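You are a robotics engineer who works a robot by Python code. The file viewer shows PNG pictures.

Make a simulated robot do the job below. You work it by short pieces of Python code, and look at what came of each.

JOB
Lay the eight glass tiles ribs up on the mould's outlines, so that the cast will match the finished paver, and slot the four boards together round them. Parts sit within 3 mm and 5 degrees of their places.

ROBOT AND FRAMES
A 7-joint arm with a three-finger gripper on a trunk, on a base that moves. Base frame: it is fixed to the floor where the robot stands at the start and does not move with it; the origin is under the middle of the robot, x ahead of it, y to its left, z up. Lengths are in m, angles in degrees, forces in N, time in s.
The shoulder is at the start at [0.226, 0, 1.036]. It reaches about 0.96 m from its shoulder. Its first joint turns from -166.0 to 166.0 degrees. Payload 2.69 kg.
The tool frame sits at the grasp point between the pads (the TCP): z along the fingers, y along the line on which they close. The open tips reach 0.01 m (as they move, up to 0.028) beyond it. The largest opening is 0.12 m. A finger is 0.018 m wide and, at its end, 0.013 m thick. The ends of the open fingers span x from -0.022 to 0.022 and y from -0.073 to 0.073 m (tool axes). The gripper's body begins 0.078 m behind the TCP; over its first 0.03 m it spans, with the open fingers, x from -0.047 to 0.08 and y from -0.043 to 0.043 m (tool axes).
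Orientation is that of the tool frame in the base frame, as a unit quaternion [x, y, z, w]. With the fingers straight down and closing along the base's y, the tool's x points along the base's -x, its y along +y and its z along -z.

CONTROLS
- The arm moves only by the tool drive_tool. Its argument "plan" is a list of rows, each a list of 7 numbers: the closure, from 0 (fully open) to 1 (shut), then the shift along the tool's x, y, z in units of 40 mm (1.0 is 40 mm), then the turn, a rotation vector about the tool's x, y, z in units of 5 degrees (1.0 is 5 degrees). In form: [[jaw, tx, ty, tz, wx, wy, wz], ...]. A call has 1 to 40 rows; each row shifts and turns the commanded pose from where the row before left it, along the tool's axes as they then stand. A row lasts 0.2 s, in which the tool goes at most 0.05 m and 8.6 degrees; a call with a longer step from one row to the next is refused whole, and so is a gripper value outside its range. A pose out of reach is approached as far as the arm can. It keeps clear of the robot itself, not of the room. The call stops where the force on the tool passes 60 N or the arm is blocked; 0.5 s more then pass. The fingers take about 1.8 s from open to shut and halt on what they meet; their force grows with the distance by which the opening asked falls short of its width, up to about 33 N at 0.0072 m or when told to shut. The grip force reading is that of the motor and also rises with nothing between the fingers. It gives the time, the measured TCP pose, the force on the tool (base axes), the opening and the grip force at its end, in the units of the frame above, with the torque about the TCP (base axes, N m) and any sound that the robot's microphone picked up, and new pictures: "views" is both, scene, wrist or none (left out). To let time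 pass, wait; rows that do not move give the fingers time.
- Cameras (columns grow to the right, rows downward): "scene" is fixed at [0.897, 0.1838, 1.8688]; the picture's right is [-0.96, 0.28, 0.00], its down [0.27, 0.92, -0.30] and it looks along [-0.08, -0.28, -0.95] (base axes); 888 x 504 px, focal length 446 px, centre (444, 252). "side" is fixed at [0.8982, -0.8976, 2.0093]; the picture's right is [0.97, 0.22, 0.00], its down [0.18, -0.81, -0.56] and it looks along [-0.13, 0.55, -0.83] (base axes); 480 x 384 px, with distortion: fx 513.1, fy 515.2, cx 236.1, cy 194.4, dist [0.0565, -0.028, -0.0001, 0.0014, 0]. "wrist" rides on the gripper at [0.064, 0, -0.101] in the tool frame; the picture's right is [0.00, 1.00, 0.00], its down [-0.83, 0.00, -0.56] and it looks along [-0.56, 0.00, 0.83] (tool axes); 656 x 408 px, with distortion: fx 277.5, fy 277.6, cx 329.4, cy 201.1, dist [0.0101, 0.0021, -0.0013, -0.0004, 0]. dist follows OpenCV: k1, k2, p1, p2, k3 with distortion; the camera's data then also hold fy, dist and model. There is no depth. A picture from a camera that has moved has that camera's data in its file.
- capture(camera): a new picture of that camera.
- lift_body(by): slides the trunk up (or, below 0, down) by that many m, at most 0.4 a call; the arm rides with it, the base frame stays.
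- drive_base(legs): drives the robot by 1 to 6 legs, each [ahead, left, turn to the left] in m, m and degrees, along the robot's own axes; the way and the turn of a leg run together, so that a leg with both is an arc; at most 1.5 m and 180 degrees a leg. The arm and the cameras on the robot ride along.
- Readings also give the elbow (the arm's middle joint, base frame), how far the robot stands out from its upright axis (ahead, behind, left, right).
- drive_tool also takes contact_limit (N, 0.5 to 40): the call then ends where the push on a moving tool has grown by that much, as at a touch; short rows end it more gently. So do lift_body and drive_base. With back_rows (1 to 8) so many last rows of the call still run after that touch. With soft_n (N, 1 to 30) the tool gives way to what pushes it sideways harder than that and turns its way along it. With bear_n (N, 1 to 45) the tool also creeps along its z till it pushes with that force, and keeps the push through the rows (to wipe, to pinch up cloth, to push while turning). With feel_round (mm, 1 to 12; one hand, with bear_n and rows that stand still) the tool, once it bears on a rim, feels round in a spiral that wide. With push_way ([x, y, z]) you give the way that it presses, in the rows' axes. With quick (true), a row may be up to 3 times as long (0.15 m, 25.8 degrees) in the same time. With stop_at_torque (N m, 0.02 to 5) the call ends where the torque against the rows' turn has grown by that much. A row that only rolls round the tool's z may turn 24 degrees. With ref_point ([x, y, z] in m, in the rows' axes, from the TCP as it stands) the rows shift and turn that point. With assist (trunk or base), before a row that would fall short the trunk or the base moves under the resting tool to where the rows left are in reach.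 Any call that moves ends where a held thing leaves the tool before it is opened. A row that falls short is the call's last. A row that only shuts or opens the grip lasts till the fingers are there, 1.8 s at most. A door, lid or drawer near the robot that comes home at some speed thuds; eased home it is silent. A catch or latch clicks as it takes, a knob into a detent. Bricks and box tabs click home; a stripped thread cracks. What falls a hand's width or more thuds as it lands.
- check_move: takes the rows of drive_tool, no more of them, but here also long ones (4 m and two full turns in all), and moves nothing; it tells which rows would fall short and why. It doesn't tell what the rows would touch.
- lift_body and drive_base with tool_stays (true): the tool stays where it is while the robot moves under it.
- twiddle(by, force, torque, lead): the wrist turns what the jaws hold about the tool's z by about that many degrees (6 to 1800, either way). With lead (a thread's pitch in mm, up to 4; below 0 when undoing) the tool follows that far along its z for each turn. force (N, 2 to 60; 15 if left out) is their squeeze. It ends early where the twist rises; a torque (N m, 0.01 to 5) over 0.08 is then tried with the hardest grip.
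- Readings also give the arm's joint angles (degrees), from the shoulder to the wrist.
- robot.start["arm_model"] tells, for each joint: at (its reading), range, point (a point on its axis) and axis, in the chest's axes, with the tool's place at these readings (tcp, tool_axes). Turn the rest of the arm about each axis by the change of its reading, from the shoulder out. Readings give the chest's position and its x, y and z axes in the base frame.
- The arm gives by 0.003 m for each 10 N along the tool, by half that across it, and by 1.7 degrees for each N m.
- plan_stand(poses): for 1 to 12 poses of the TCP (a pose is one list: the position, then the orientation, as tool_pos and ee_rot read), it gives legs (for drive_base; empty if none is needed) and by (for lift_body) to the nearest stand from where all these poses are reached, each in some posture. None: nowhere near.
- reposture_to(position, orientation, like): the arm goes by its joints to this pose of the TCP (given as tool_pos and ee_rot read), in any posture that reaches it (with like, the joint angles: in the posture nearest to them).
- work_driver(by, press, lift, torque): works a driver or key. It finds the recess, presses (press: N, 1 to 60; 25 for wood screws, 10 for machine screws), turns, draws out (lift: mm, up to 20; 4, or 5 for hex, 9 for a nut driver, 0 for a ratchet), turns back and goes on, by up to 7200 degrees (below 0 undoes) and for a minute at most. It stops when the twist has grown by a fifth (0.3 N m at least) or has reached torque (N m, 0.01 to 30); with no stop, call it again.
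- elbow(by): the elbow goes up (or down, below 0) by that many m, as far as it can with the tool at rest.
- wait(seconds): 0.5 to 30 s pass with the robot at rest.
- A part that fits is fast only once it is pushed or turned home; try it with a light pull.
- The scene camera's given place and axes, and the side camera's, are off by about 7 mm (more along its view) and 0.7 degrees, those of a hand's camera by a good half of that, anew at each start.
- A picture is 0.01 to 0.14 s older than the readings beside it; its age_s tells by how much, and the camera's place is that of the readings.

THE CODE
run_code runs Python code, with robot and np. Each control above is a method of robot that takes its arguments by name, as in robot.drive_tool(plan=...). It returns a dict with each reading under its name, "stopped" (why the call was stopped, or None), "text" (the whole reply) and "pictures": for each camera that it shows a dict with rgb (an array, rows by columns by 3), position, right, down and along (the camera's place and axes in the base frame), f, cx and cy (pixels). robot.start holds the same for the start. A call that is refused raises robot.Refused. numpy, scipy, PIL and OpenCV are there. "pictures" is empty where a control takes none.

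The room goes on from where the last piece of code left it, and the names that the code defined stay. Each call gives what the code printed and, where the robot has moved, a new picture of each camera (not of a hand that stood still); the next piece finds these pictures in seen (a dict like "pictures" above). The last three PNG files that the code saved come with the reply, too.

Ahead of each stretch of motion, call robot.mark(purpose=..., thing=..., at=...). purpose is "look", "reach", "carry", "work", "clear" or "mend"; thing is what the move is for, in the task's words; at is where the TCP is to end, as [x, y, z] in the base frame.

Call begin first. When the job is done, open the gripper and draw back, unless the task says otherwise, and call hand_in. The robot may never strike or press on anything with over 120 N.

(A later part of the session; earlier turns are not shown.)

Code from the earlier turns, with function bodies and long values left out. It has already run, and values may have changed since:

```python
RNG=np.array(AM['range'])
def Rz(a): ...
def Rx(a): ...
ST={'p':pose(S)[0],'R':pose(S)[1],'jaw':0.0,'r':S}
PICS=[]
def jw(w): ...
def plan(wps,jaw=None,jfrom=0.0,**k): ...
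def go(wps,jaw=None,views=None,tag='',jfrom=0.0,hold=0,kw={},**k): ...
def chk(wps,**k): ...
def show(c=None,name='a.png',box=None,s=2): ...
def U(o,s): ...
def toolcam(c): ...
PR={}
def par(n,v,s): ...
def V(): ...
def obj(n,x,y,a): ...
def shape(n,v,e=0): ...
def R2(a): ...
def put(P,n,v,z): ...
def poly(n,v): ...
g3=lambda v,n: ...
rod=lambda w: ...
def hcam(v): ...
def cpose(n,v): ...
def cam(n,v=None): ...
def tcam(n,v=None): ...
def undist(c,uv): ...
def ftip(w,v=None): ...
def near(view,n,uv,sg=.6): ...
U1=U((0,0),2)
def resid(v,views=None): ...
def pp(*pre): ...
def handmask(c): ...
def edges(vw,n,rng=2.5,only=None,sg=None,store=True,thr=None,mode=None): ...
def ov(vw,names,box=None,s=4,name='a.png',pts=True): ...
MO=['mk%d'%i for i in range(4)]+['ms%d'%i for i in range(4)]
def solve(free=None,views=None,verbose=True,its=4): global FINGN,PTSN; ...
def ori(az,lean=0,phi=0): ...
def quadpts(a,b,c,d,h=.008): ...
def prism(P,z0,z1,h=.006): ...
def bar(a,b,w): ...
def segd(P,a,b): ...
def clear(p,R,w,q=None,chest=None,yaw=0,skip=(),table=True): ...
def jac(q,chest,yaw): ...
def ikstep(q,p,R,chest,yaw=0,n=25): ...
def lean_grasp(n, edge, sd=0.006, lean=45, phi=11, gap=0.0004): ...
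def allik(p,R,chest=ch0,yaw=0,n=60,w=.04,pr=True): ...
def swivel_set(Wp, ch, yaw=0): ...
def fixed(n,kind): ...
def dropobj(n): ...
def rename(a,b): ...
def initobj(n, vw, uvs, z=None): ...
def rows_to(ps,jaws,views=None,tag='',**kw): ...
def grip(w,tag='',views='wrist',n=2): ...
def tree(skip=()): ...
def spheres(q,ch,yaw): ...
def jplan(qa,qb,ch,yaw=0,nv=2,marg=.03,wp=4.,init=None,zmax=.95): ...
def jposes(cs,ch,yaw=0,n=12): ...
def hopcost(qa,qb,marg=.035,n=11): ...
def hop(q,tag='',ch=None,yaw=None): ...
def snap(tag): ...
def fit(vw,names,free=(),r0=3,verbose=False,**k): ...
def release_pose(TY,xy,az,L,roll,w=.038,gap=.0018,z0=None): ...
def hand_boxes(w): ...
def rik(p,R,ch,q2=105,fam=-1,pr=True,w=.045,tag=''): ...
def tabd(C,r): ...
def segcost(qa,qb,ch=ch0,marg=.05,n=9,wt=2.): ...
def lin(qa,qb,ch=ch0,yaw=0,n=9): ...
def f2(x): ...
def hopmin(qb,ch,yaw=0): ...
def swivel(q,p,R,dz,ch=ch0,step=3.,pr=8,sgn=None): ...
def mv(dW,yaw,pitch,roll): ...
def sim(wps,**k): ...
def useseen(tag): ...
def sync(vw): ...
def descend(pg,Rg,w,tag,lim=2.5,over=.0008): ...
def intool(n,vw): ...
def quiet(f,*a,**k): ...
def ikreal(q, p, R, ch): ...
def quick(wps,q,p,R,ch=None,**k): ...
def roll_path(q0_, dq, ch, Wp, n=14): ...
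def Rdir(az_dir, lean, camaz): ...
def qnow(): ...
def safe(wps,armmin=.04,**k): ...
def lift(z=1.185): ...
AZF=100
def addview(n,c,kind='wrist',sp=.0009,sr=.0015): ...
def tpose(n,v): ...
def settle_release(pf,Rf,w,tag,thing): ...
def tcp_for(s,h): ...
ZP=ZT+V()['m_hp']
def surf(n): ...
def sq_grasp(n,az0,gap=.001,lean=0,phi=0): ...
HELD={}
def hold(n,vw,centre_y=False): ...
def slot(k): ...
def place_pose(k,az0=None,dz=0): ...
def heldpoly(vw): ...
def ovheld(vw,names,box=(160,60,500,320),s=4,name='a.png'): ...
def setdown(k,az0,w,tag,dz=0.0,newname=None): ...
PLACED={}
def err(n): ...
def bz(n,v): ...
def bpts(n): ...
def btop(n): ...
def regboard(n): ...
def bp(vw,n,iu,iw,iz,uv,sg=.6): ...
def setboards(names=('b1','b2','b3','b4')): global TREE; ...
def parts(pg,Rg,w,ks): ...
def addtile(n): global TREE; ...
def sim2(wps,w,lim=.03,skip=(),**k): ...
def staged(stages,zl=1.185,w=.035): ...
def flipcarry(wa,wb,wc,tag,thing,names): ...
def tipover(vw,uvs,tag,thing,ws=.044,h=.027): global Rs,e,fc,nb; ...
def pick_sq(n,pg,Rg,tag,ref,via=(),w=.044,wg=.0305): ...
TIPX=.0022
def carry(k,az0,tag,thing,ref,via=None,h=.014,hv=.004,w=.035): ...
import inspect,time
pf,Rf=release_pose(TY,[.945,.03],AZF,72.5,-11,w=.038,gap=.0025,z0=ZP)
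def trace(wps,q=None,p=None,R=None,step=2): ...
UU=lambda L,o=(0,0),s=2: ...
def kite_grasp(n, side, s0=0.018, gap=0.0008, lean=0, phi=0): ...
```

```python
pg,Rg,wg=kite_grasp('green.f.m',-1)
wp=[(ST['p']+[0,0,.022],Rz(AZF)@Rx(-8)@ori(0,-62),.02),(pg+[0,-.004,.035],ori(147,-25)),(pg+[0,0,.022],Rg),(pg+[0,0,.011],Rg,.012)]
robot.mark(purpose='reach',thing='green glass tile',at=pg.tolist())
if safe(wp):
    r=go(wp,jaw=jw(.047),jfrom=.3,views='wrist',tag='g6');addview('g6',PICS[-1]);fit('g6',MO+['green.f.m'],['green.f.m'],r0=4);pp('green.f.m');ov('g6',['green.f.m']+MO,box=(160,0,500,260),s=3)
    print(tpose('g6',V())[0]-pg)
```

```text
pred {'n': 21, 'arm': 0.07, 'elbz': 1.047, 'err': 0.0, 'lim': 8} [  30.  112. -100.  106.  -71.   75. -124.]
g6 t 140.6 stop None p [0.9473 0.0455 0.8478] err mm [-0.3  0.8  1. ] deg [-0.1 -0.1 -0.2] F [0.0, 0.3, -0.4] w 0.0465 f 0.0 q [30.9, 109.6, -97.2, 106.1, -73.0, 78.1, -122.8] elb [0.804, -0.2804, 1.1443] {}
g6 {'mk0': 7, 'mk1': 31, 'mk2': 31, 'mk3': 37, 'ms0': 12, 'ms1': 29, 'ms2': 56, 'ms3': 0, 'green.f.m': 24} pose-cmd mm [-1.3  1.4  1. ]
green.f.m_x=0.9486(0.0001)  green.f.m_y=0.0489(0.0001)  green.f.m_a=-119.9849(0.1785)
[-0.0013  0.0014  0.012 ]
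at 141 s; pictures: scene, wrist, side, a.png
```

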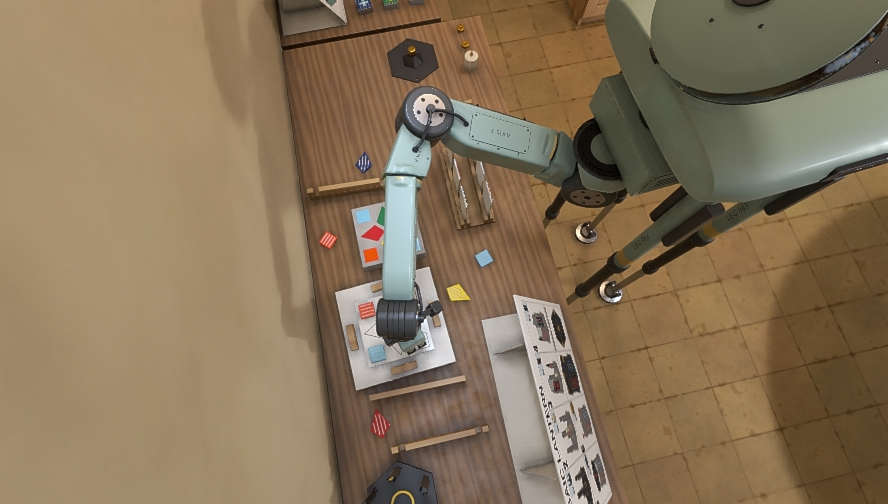

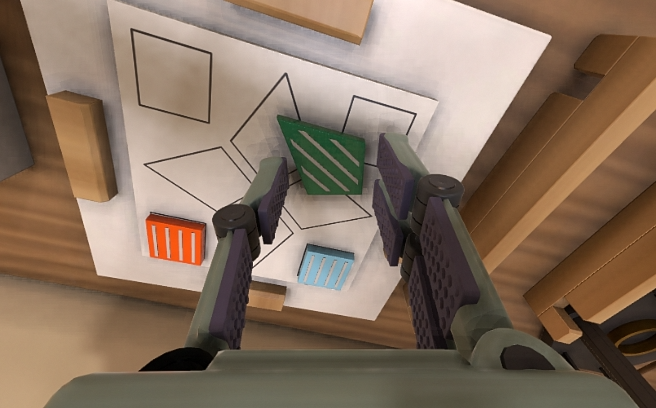

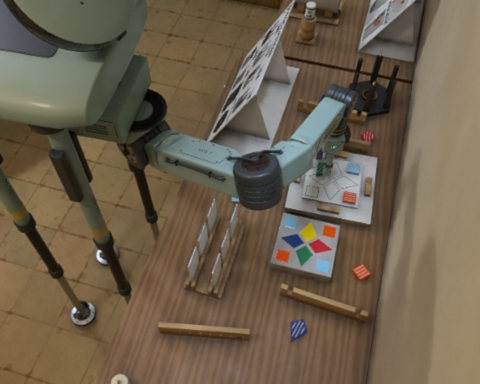

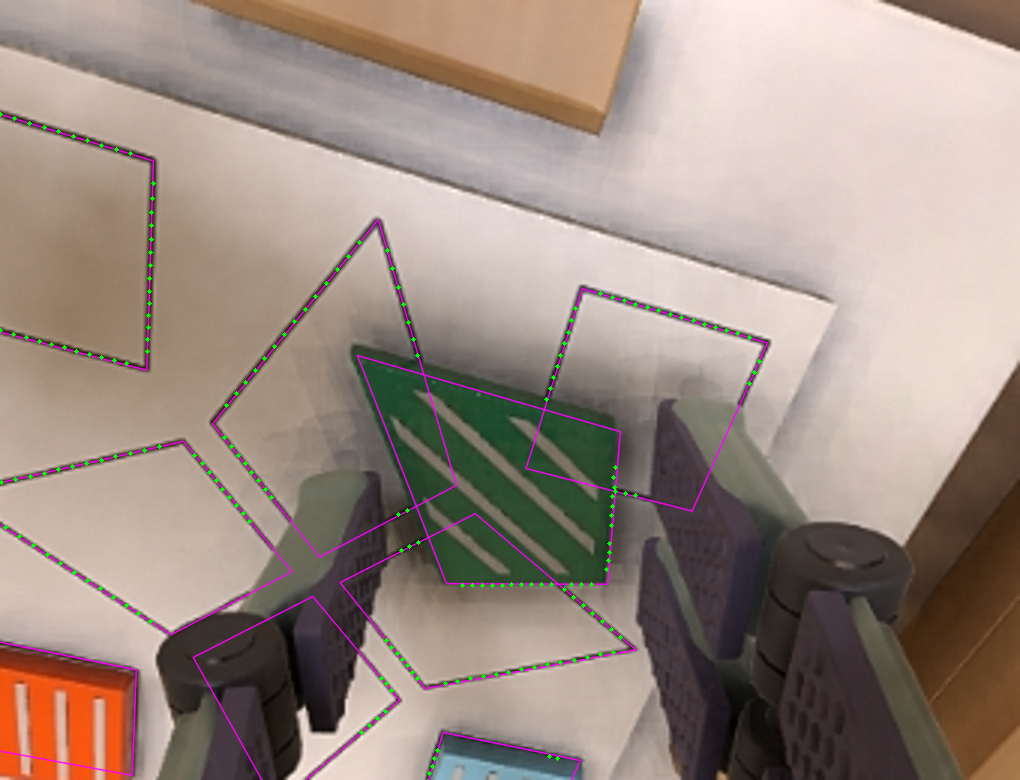

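```python
def pick(n,pg,Rg,wg,tag,ref,squeeze=.0035):
    d=ST['p']-pg;w=ST['jaw']
    r=rows_to([(pg+np.r_[d[:2]*a,d[2]*b],Rg) for a,b in[(.4,.7),(0,.35),(0,.1),(0,0)]],[w]*4,None,tag+'a')
    if r['stopped']: return r
    r=grip(wg-squeeze,tag);addview(tag,PICS[-1]);old=n.split('.')[0]+'.'+tag+('.m' if n.endswith('.m') else '')
    rename(n,old);obj(n,*[V()[old+'_'+s] for s in'xya']);PR[n+'_x'][2]=PR[n+'_y'][2]=.001;PR[n+'_a'][2]=3
    if ref: fit(tag,ref,r0=4)
    fit(tag,list(ref)+[n],[n],r0=3);pp(n);ov(tag,[n],box=(240,90,420,230),s=6);return r
sync('g6');pg,Rg,wg=kite_grasp('green.f.m',-1)
r=pick('green.f.m',pg,Rg,wg,'g7',MO);hold('green.f.m','g7')
```

```text
g7a t 141.5 stop None p [0.9484 0.0444 0.8355] err mm [ 0.7 -0.2 -0.3] deg [ 0.  -0.1  0. ] F [-0.1, 0.1, -0.3] w 0.0465 f 0.0 q [30.8, 108.7, -98.3, 106.1, -74.1, 77.2, -122.8] elb [0.8082, -0.2832, 1.1415] {}
g7 t 142.4 stop None p [0.9483 0.0444 0.8356] err mm [ 0.6 -0.2 -0.2] deg [-0.1 -0.2  0. ] F [0.8, 0.1, 2.5] w 0.04 f 12.8 q [30.8, 108.7, -98.3, 106.1, -74.1, 77.2, -122.7] elb [0.8082, -0.2832, 1.1415] {}
g7 {'mk0': 4, 'mk1': 25, 'mk2': 30, 'mk3': 39, 'ms0': 10, 'ms1': 27, 'ms2': 56, 'ms3': 4} pose-cmd mm [ 0.4 -0.5  0.2]
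g7 {'mk0': 4, 'mk1': 25, 'mk2': 30, 'mk3': 39, 'ms0': 10, 'ms1': 27, 'ms2': 56, 'ms3': 4, 'green.f.m': 19} pose-cmd mm [ 0.4 -0.5  0.2]
green.f.m_x=0.9491(0.0001)  green.f.m_y=0.0477(0.0002)  green.f.m_a=-119.9139(0.4059)
held at [-1.7  3.3 30.9] yaw in hand 44.9
at 142 s; pictures: scene, wrist, side, a.png
```

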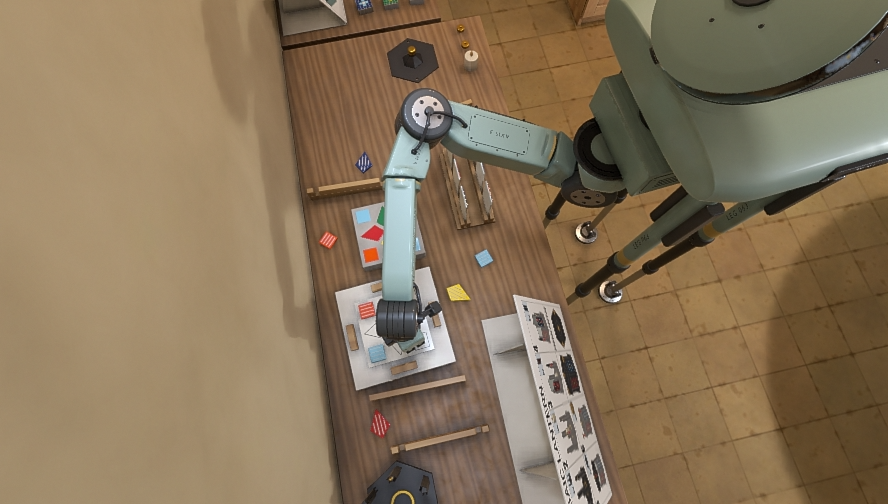

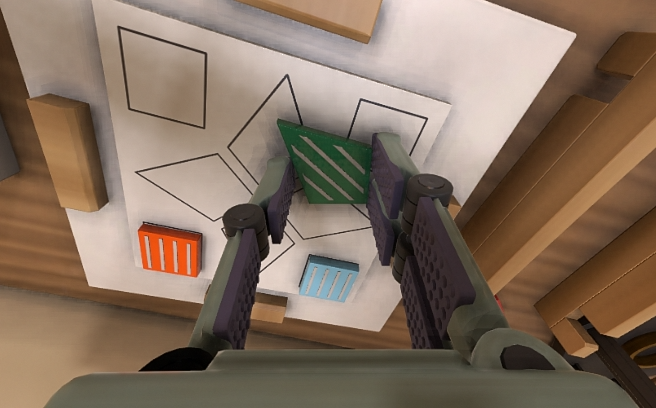

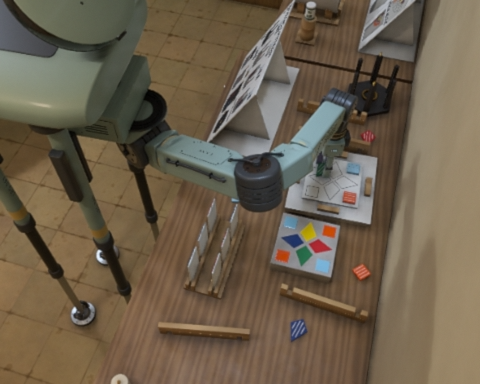

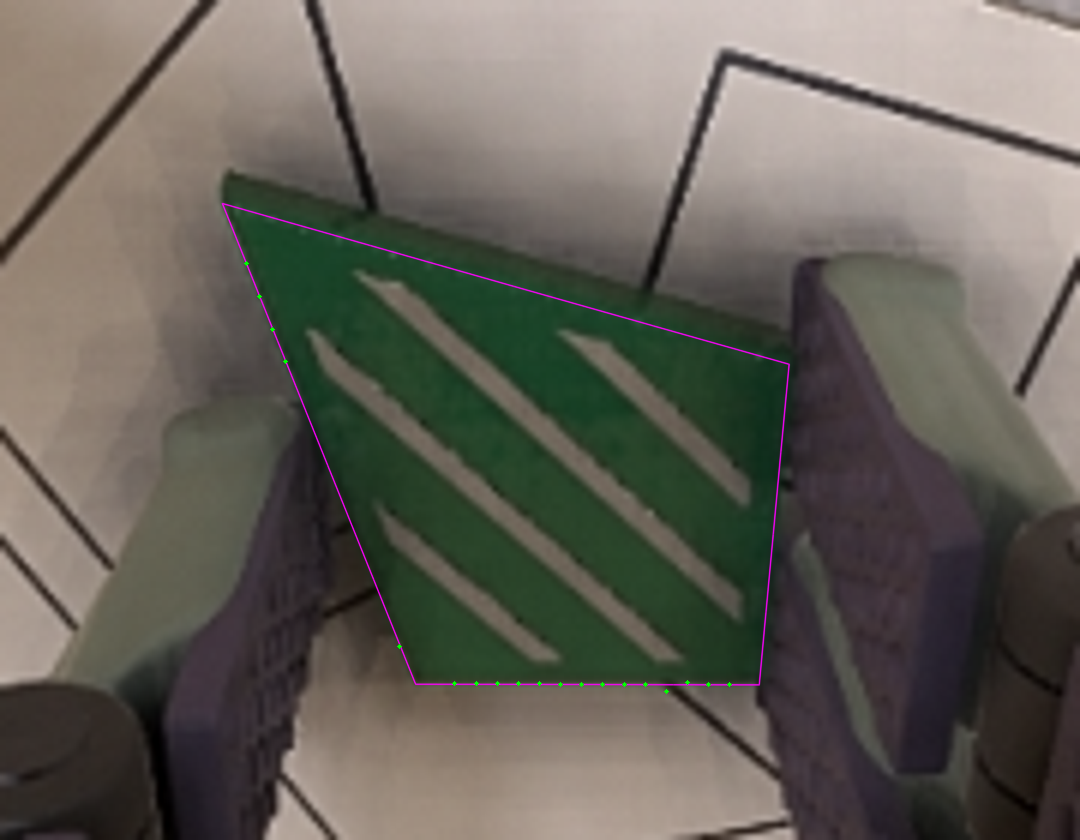

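```python
rename('green.f.m','green.h.m');HELD['n']='green.h.m'
pp_,Rp=place_pose('mk1');parts(pp_,Rp,.044,['Tlb2.m'])
r=carry('mk1',45,'g8','green glass tile',MO,via=[(ST['p']+[0,0,.013],ST['R'],.01)],h=.013,hv=.004,w=.04)
```

```text
    Tlb2.m [45, 55, 63, 6, 33, 47, 102, 106, 114]
n 27 err 0.0000 q [  28.  112. -103.  100.  -70.   75.   22.] min elb z 1.145 {'mould': (0.007, 0), 'Tlb2.m': (0.006, 26)}
g8 t 148.3 stop None p [0.9764 0.0425 0.839 ] err mm [-0.6 -1.  -1. ] deg [-0.   0.1  0.1] F [-0.7, 0.1, -1.1] w 0.04 f 12.8 q [28.8, 108.8, -99.7, 99.7, -72.3, 78.0, 22.4] elb [0.81, -0.2698, 1.1391] {}
g8 {'mk0': 18, 'mk1': 0, 'mk2': 35, 'mk3': 0, 'ms0': 14, 'ms1': 22, 'ms2': 39, 'ms3': 0} pose-cmd mm [ 1.3 -0.4 -0.4]
hover mm [ 1.3 -0.4  3.6] deg [0.07 0.13 0.28]
at 148 s; pictures: scene, wrist, side, a.png
```

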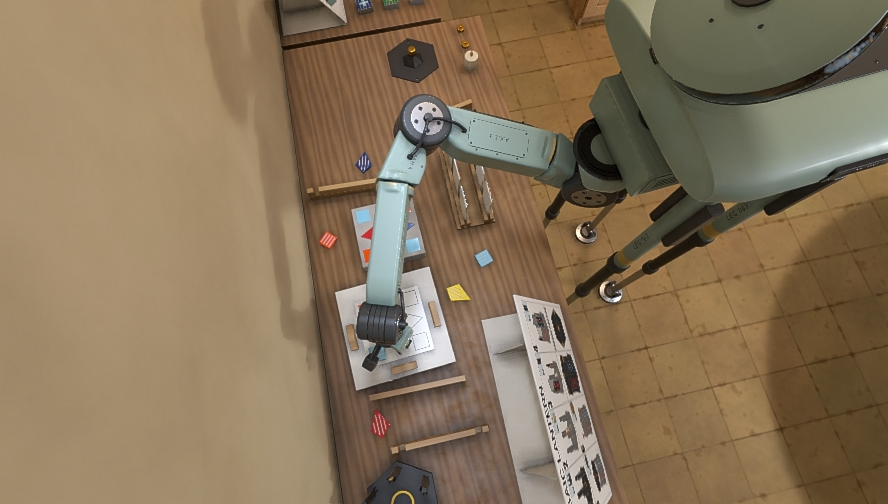

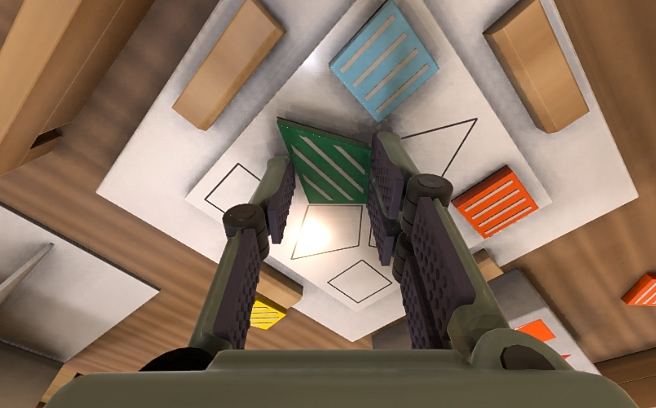

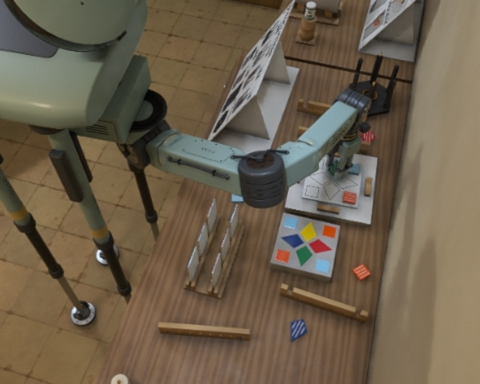

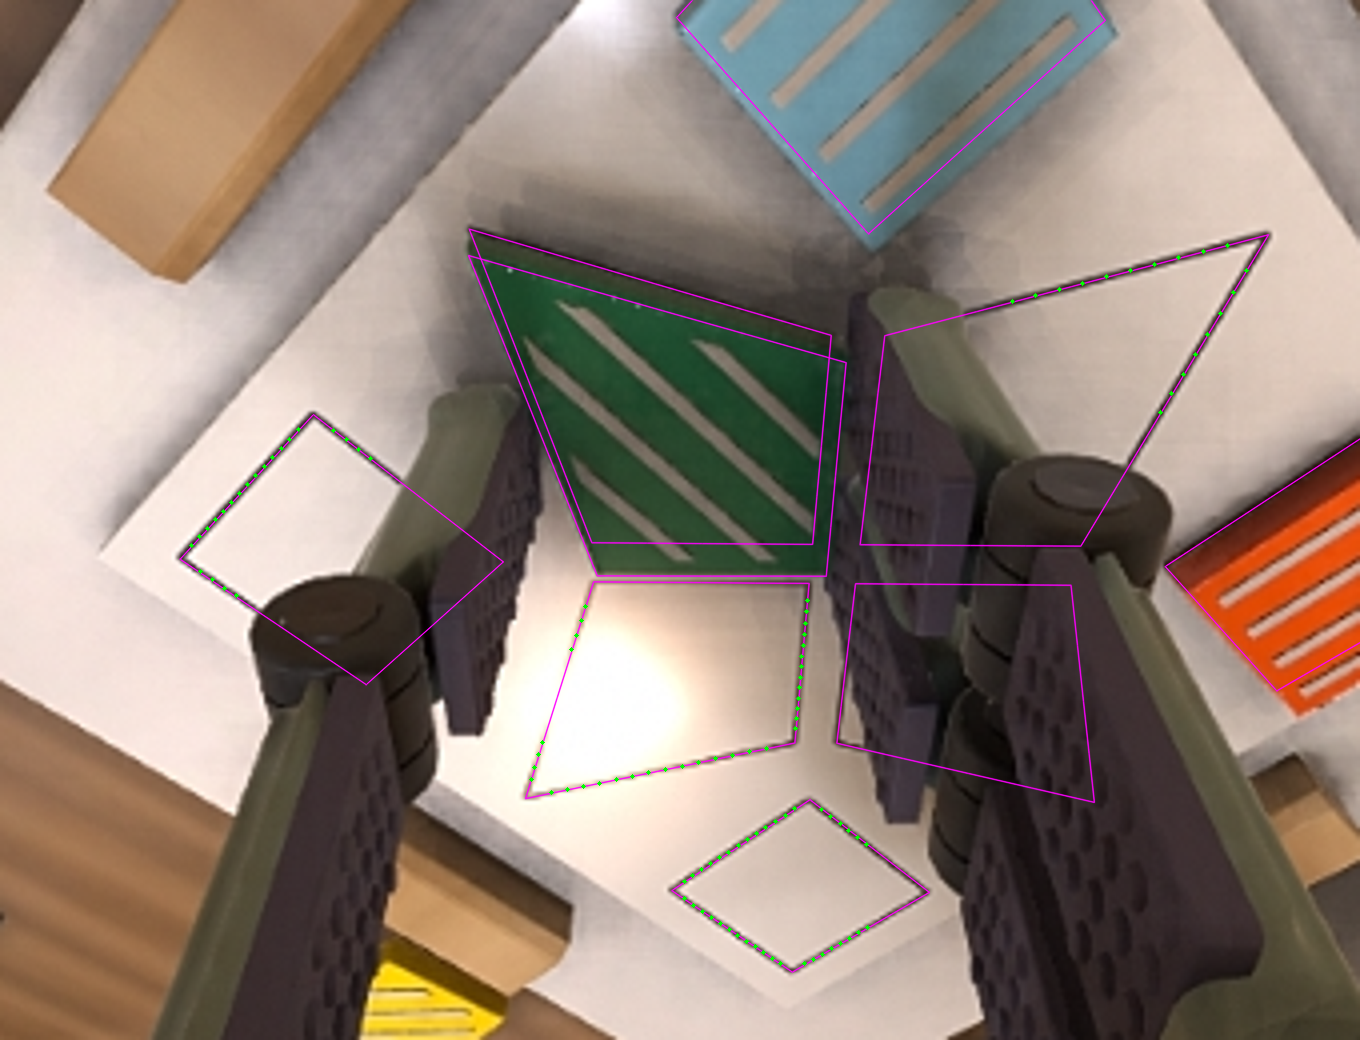

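```python
sync('g8');r=setdown('mk1',45,.047,'g9',dz=.0002,newname='green.m')
fit('g9',MO,r0=4);fit('g9',MO+['green.m'],['green.m'],r0=3);err('green.m');ov('g9',['green.m'],box=(240,90,420,230),s=6);addtile('green.m');TREE=tree()
pp('blue','b2','red','yellow','lb1','or1')
```

```text
g9a t 149.1 stop None p [0.975  0.0427 0.8354] err mm [-2.  -0.8 -0.8] deg [-0.   0.1  0.1] F [-0.3, 0.8, -1.0] w 0.04 f 12.3 q [28.8, 108.6, -99.9, 100.0, -72.6, 77.7, 22.7] elb [0.8117, -0.2721, 1.1395] {}
g9 t 149.7 stop None p [0.9751 0.0427 0.8353] err mm [-1.9 -0.8 -0.9] deg [ 0.1  0.1 -0.5] F [0.0, -1.0, 0.5] w 0.0474 f 0.3 q [28.8, 108.7, -100.0, 100.0, -72.6, 77.6, 23.2] elb [0.8117, -0.2721, 1.1395] {}
g9 {'mk0': 17, 'mk1': 0, 'mk2': 49, 'mk3': 6, 'ms0': 12, 'ms1': 14, 'ms2': 43, 'ms3': 0} pose-cmd mm [-0.   0.   0.1]
g9 {'mk0': 17, 'mk1': 0, 'mk2': 49, 'mk3': 6, 'ms0': 12, 'ms1': 14, 'ms2': 43, 'ms3': 0, 'green.m': 43} pose-cmd mm [-0.1  0.  -0. ]
green.m off mm [0.4 0.1] deg -0.1 sd 0.1 0.1
blue_x=0.9500(0.0008)  blue_y=-0.4292(0.0007)  blue_a=-107.6683(0.9288)
b2_x=0.9976(0.0008)  b2_y=-0.3643(0.0009)  b2_a=-6.2789(0.4739)
red_x=1.0642(0.0005)  red_y=0.2216(0.0006)  red_a=-90.9600(1.2131)

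lb1_x=0.7204(0.0004)  lb1_y=-0.0914(0.0003)  lb1_a=12.7839(0.5409)
or1_x=1.0861(0.0009)  or1_y=-0.2484(0.0006)  or1_a=42.9056(1.7647)
at 150 s; pictures: scene, wrist, side, a.png
```

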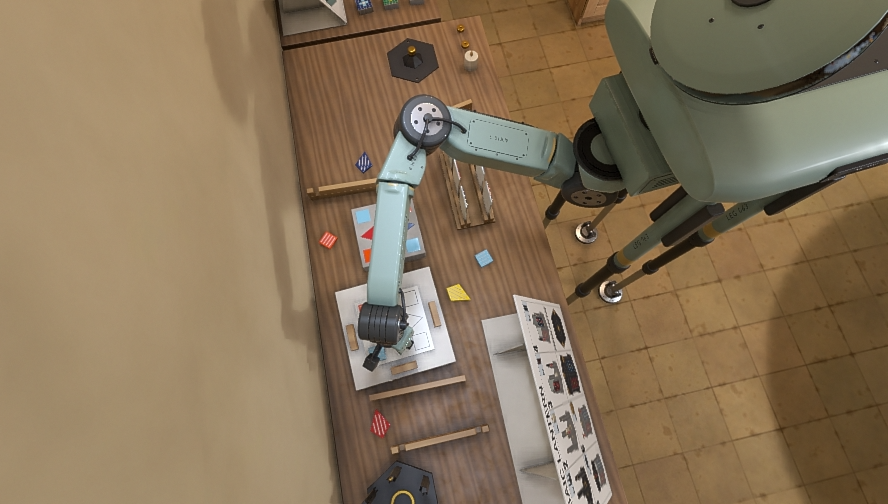

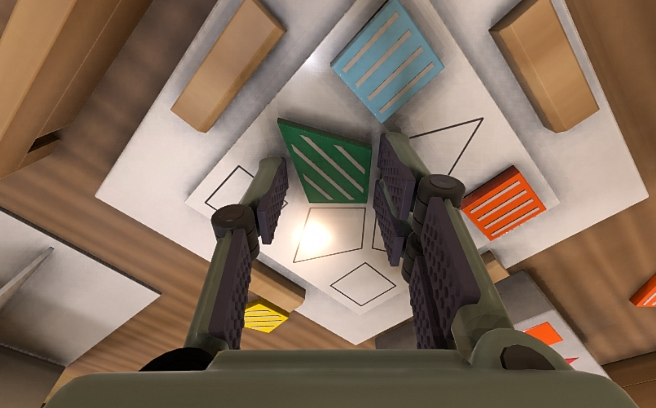

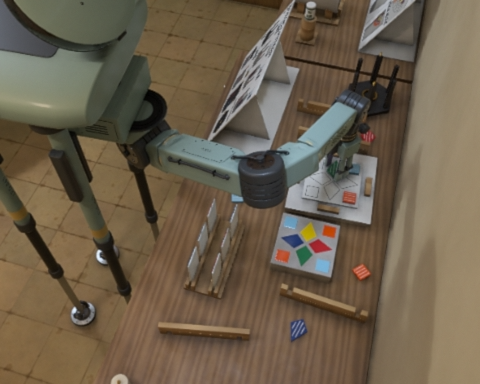

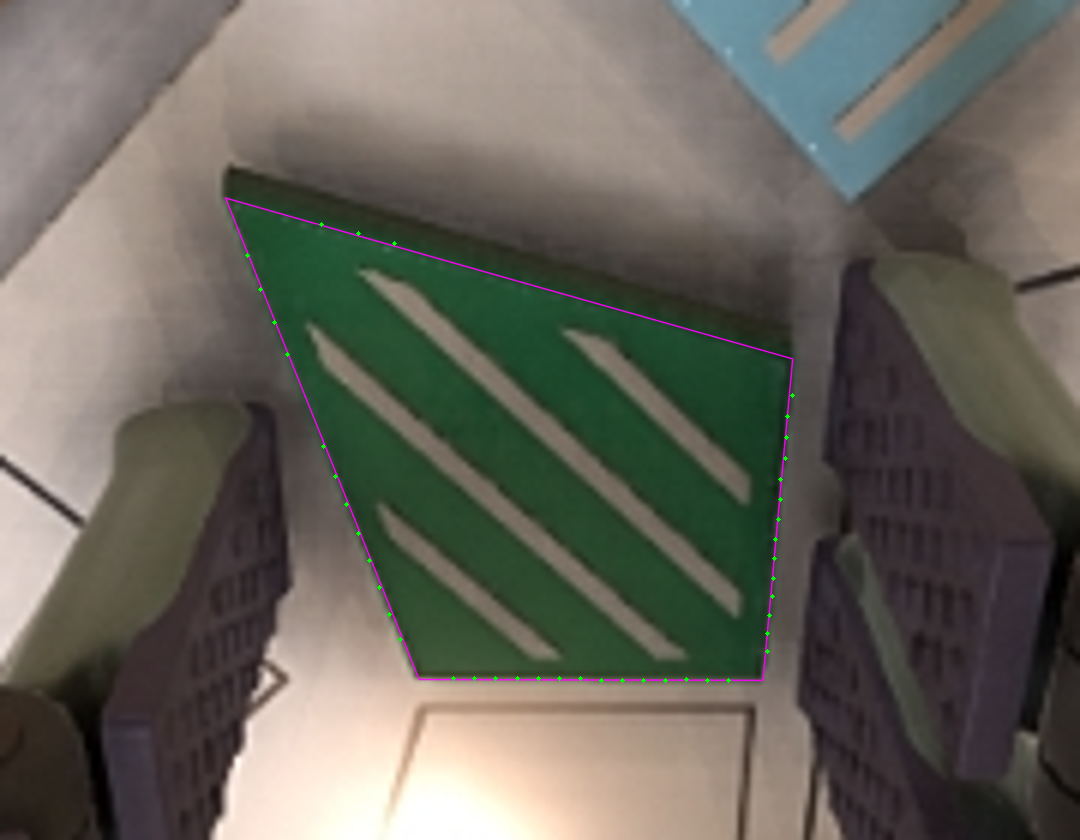

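```python
sync('g9');pg,Rg,wg=kite_grasp('blue',1);print(pg,np.degrees(np.arctan2(Rg[1,0],Rg[0,0])));parts(pg,Rg,.047,['b2','wall','b1'])
wp=[(ST['p']+[0,0,.02],ST['R'],.015),(ST['p']+[0,-.03,.05],ori(52)),(pg+[0,.045,.08],ori(112)),(pg+[0,0,.05],Rg),(pg+[0,0,.013],Rg,.02)]
if sim2(wp,.047,lim=.02):
    robot.mark(purpose='reach',thing='blue glass tile',at=pg.tolist())
    r=go(wp,views='wrist',tag='b1v');addview('b1v',PICS[-1]);ov('b1v',['blue'],box=(200,60,460,260),s=4,pts=False)
```

```text
[ 0.9474 -0.4327  0.8112] 117.33173997752827
    b2 [73, 72, 71, 28, 24, 28, 68, 85, 76]
    wall [191, 190, 186, 132, 126, 129, 126, 134, 175]
    b1 [81, 75, 78, 142, 142, 137, 99, 118, 128]
n 19 err 0.0000 q [  80.   97.  -93.   94.  -83.   87. -104.] min elb z 1.077 {'mould': (0.009, 0), 'Tlb2.m': (0.006, 0), 'Tgreen.m': (0.004, 0)}
b1v t 153.9 stop None p [ 0.9444 -0.4327  0.8232] err mm [-3.  0. -1.] deg [ 0.1  0.1 -0.3] F [-0.3, 0.0, 0.1] w 0.0473 f 0.1 q [80.8, 95.8, -91.8, 94.8, -84.4, 87.8, -103.2] elb [0.5856, -0.4825, 1.073] {}
at 154 s; pictures: scene, wrist, side, a.png
```

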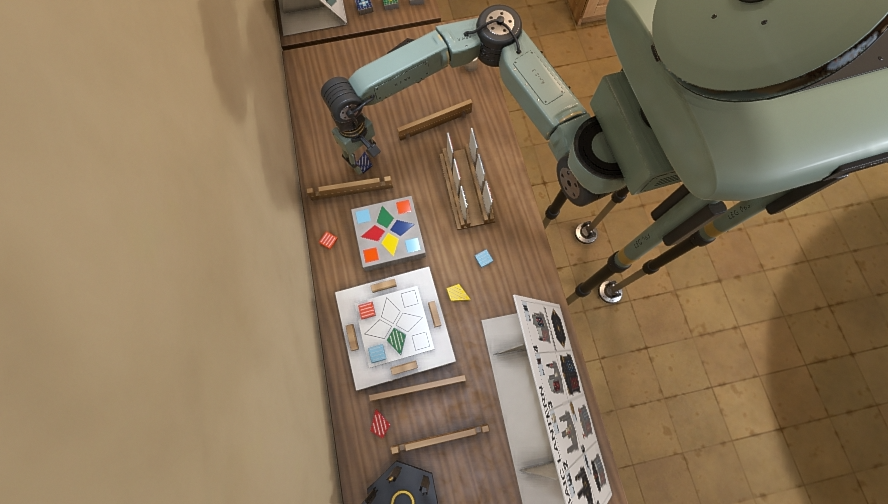

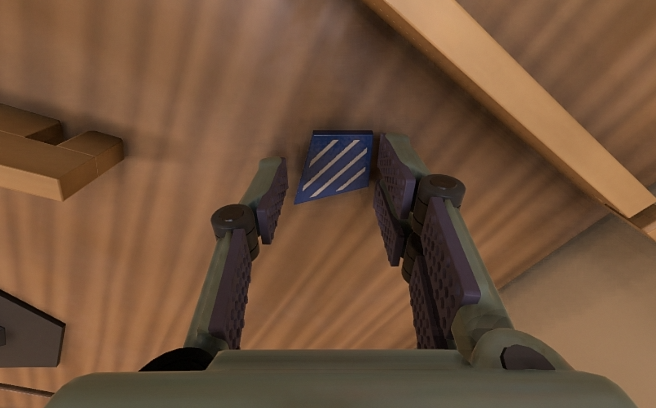

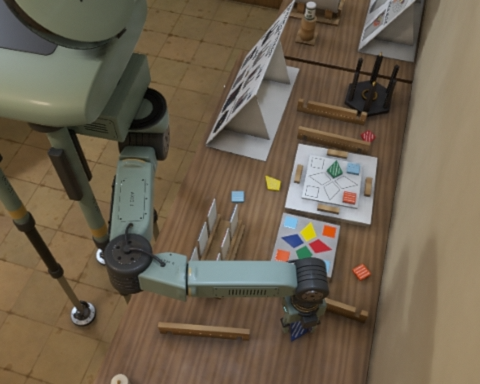

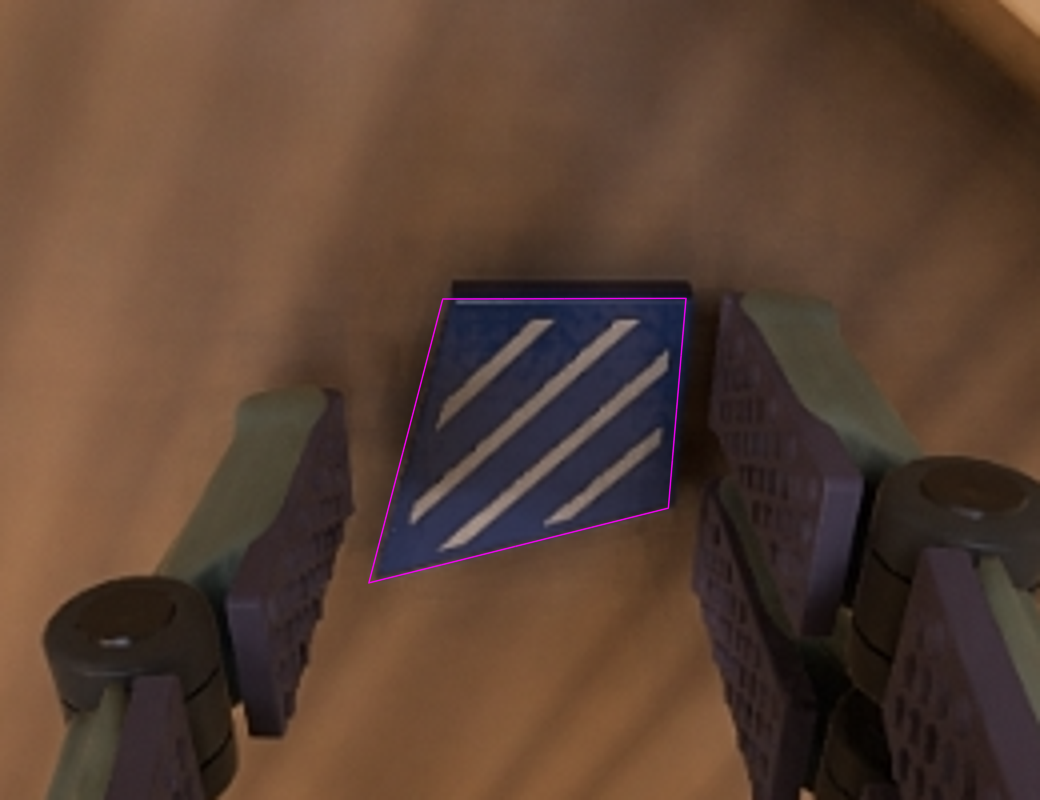

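```python
near('b1v','blue',UU([(693,299),(452,299),(374,582),(675,507)],(200,60),4));solve(['b1v','blue'],verbose=False)
fit('b1v',['blue'],['blue'],r0=2);pp('blue','b1v');sync('b1v');pg,Rg,wg=kite_grasp('blue',1);print(ST['p']-pg)
r=pick('blue',pg,Rg,wg,'bl2',[]);hold('blue','bl2')
```

```text
b1v {'blue': 36} pose-cmd mm [-1.2 -0.4  0.2]
blue_x=0.9501(0.0002)  blue_y=-0.4291(0.0003)  blue_a=-107.9613(0.2356)
b1v_tx=-0.0005(0.0003)  b1v_rx=-0.0000(0.0015)  b1v_ty=-0.0004(0.0004)  b1v_ry=0.0001(0.0015)  b1v_tz=-0.0001(0.0004)  b1v_rz=0.0000(0.0015)
[-0.0014 -0.0005  0.0132]
bl2a t 154.9 stop None p [ 0.9451 -0.4316  0.8105] err mm [-2.4  1.  -0.7] deg [-0.   0.2 -0.1] F [0.4, -0.4, -0.5] w 0.0473 f 0.0 q [80.5, 94.8, -92.9, 94.7, -85.4, 86.8, -103.0] elb [0.5927, -0.4891, 1.063] {}
bl2 t 156.1 stop None p [ 0.945  -0.4316  0.8106] err mm [-2.5  1.  -0.6] deg [-0.   0.2 -0.1] F [-0.2, 0.4, 0.7] w 0.0404 f 13.0 q [80.5, 94.8, -92.9, 94.7, -85.4, 86.8, -103.0] elb [0.5927, -0.4891, 1.063] {}
bl2 {'blue': 26} pose-cmd mm [-0.7  0.5  1. ]
blue_x=0.9499(0.0008)  blue_y=-0.4291(0.0007)  blue_a=-108.0305(0.3638)
held at [ 1.2  4.2 31.7] yaw in hand -225.2
at 156 s; pictures: scene, wrist, side, a.png
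```

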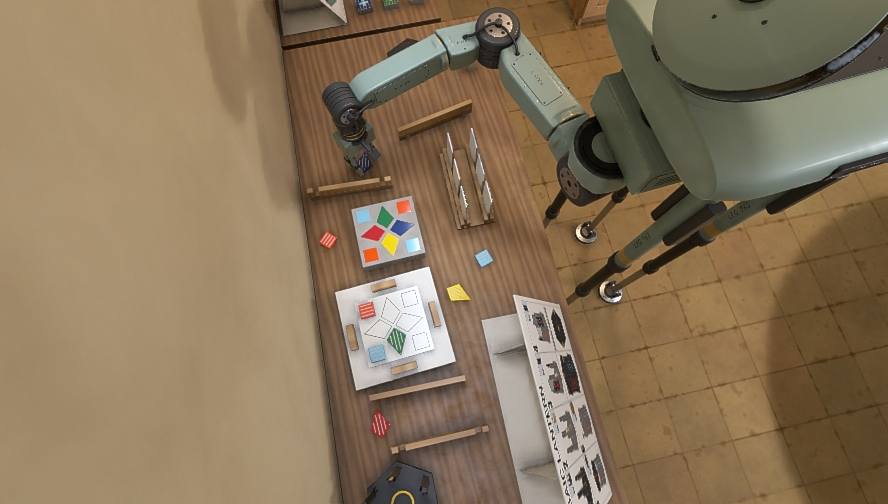

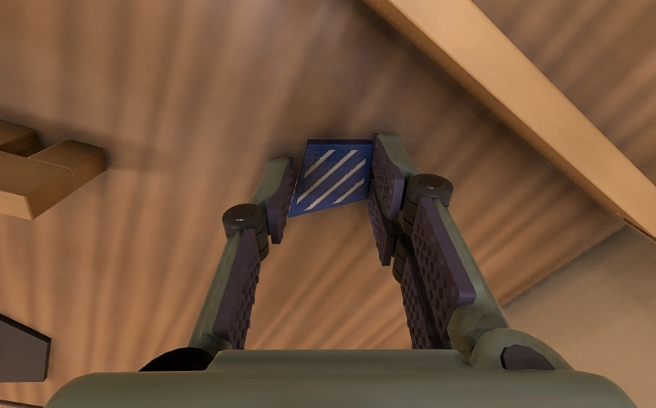

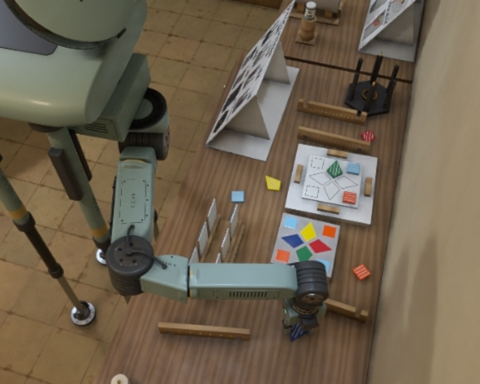

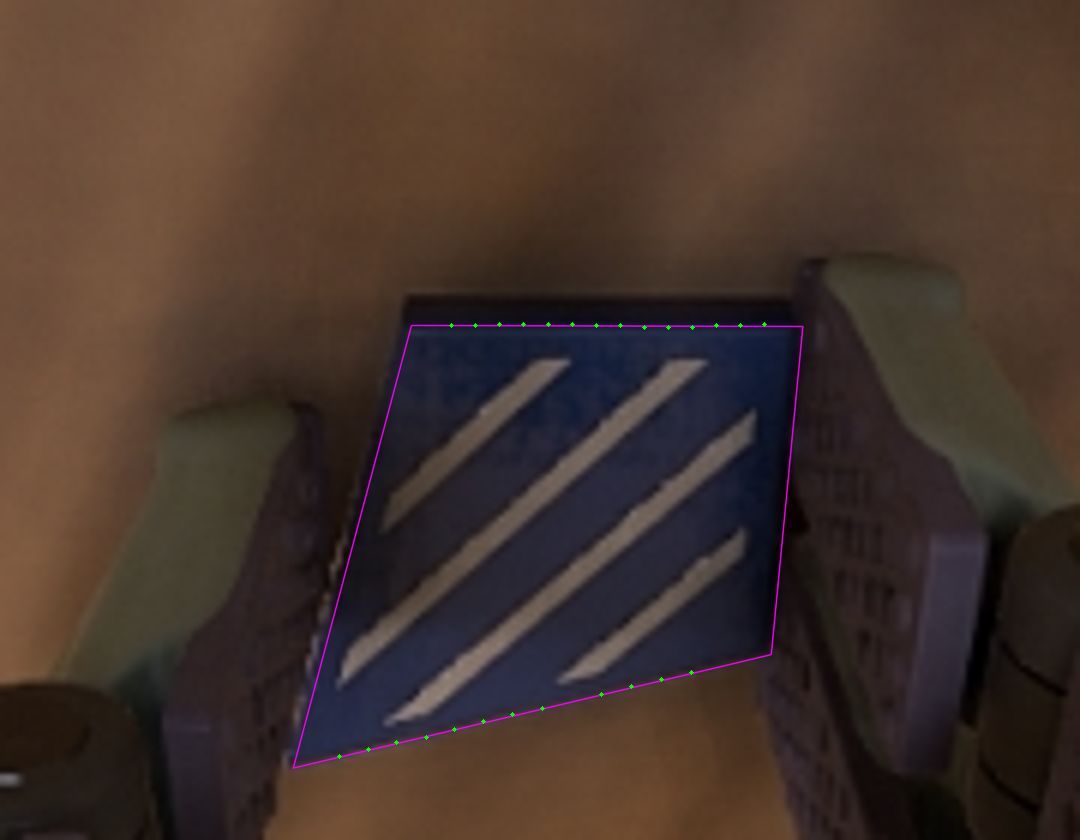

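```python
rename('blue','blue.h');HELD['n']='blue.h';HELD['c'][1]=.0035
pp_,Rp=place_pose('mk2');parts(pp_,Rp,.044,['Tgreen.m']);print(pp_)
via=[(ST['p']+[0,0,.02],ST['R'],.015),(ST['p']+[0,.005,.065],ST['R']),(ST['p']+[0,.05,.08],Rz(-8)@ST['R']),(pp_+[0,-.06,.04],Rz(5)@Rp)]
r=carry('mk2',45,'bl3','blue glass tile',MO,via=via,h=.018,hv=.008,w=.04)
```

```text
Tgreen.m [19, 38, 51, 4, 34, 47, 103, 106, 115]
[0.9464 0.0134 0.8368]
n 19 err 0.0000 q [ 36. 108. -97. 108. -75.  78.  25.] min elb z 1.067 {'Tgreen.m': (0.006, 18)}
bl3 t 160.2 stop None p [0.9465 0.0131 0.8435] err mm [ 0.1 -0.3 -1.3] deg [-0.3  0.1 -0.5] F [0.1, 0.1, -0.4] w 0.0404 f 13.1 q [35.5, 108.5, -97.0, 108.3, -74.2, 78.1, 25.5] elb [0.7935, -0.3083, 1.1464] {}
bl3 {'mk0': 56, 'mk1': 17, 'mk2': 20, 'mk3': 12, 'ms0': 0, 'ms1': 56, 'ms2': 29, 'ms3': 13} pose-cmd mm [ 1.2  0.7 -0.2]
hover mm [1.2 0.7 7.8] deg [-0.29  0.14 -0.17]
at 160 s; pictures: scene, wrist, side, a.png
```

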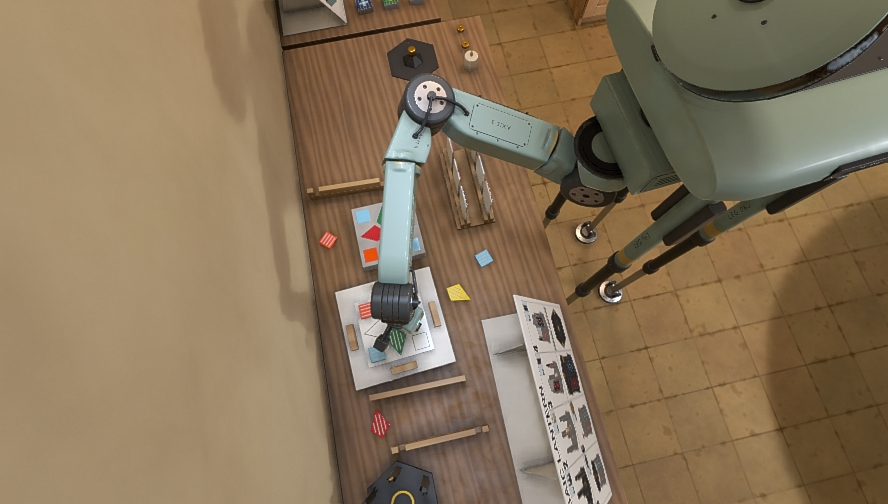

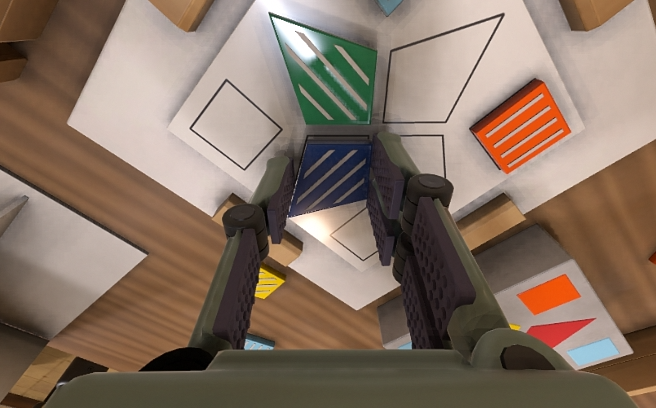

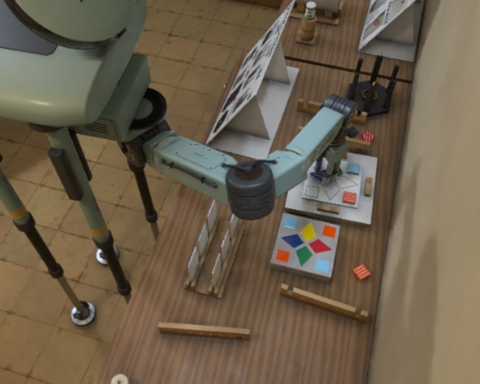

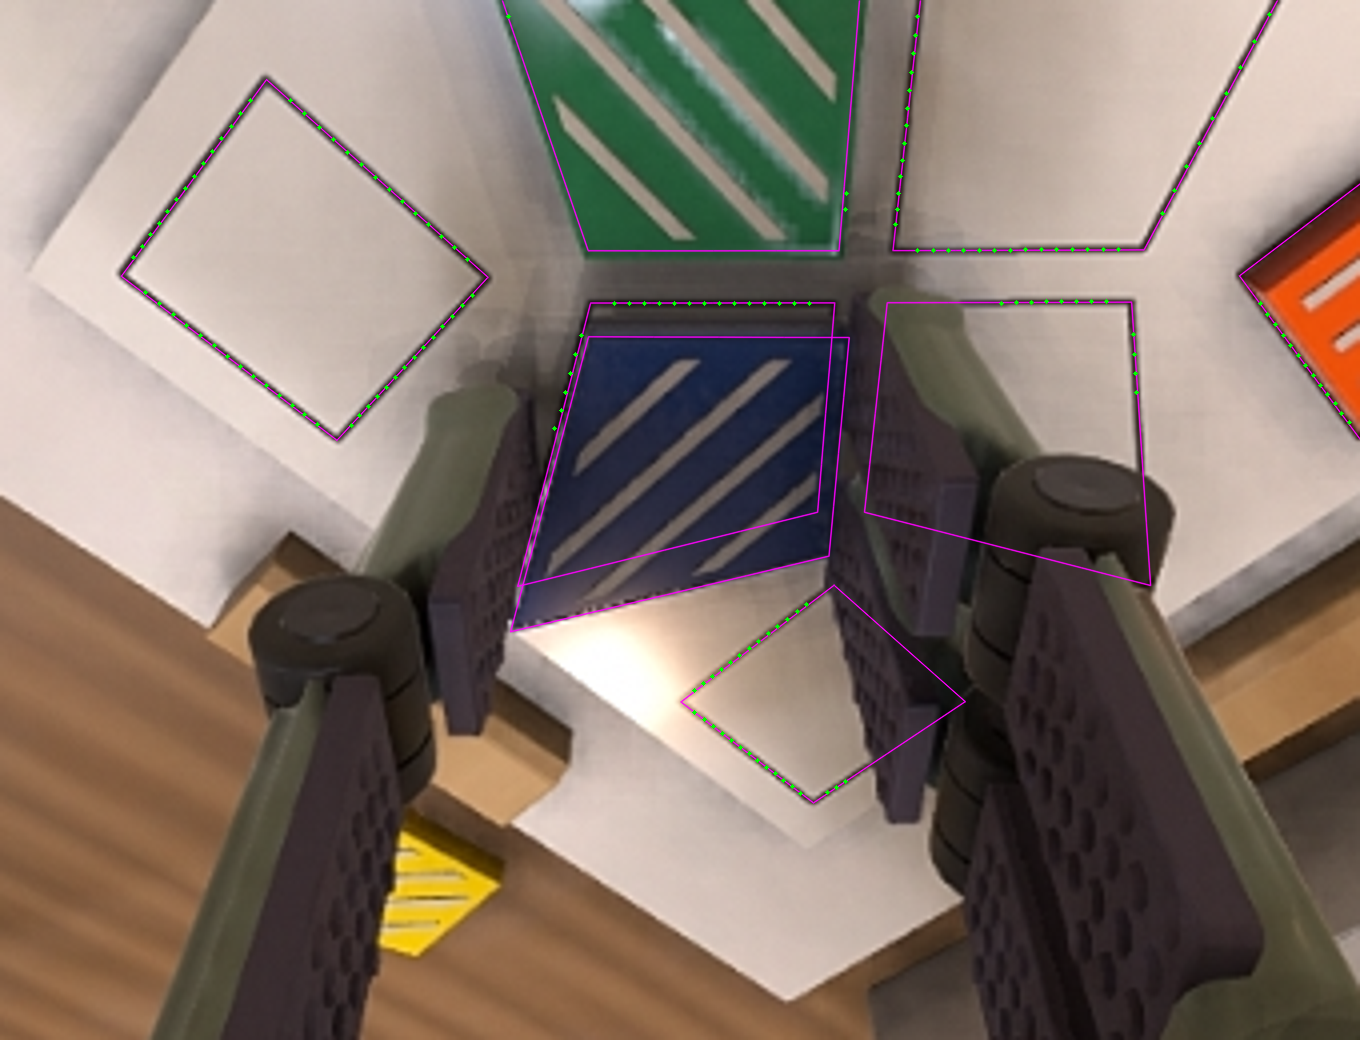

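```python
sync('bl3');r=setdown('mk2',45,.047,'bl4',dz=0,newname='blue.m')
def refs(): return [k for k in MO if k not in PLACED.values()]
fit('bl4',refs()+['green.m'],r0=4);fit('bl4',refs()+['green.m','blue.m'],['blue.m'],r0=3);err('blue.m');ov('bl4',['blue.m','green.m'],box=(240,60,420,230),s=6);addtile('blue.m');TREE=tree()
print([k[:-2] for k in PR if k.startswith('y') and k.endswith('_a')],PLACED)
```

```text
bl4a t 161.1 stop None p [0.9449 0.0125 0.8369] err mm [-1.5 -0.9  0.1] deg [-0.3  0.1 -0.3] F [1.0, -0.6, 1.1] w 0.0404 f 13.1 q [35.5, 108.0, -97.7, 108.6, -74.8, 77.5, 25.7] elb [0.795, -0.3077, 1.1421] {}
bl4 t 161.7 stop None p [0.9455 0.0121 0.8362] err mm [-0.9 -1.3 -0.6] deg [-0.3  0.1 -0.3] F [0.0, -0.9, 0.7] w 0.0468 f 0.0 q [35.5, 107.9, -97.8, 108.6, -75.0, 77.4, 25.7] elb [0.795, -0.3077, 1.1421] {}
bl4 {'mk0': 56, 'mk3': 10, 'ms1': 54, 'ms2': 34, 'green.m': 38} pose-cmd mm [ 0.4 -0.1 -0.1]
bl4 {'mk0': 56, 'mk3': 10, 'ms1': 54, 'ms2': 34, 'green.m': 38, 'blue.m': 37} pose-cmd mm [ 0.4 -0.1 -0.1]
blue.m off mm [-0.2 -1.1] deg -0.6 sd 0.1 0.1
['yel', 'yel.0', 'yel.1'] {'lb2.m': 'ms0', 'or2.m': 'ms3', 'green.m': 'mk1', 'blue.m': 'mk2'}
at 162 s; pictures: scene, wrist, side, a.png
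```

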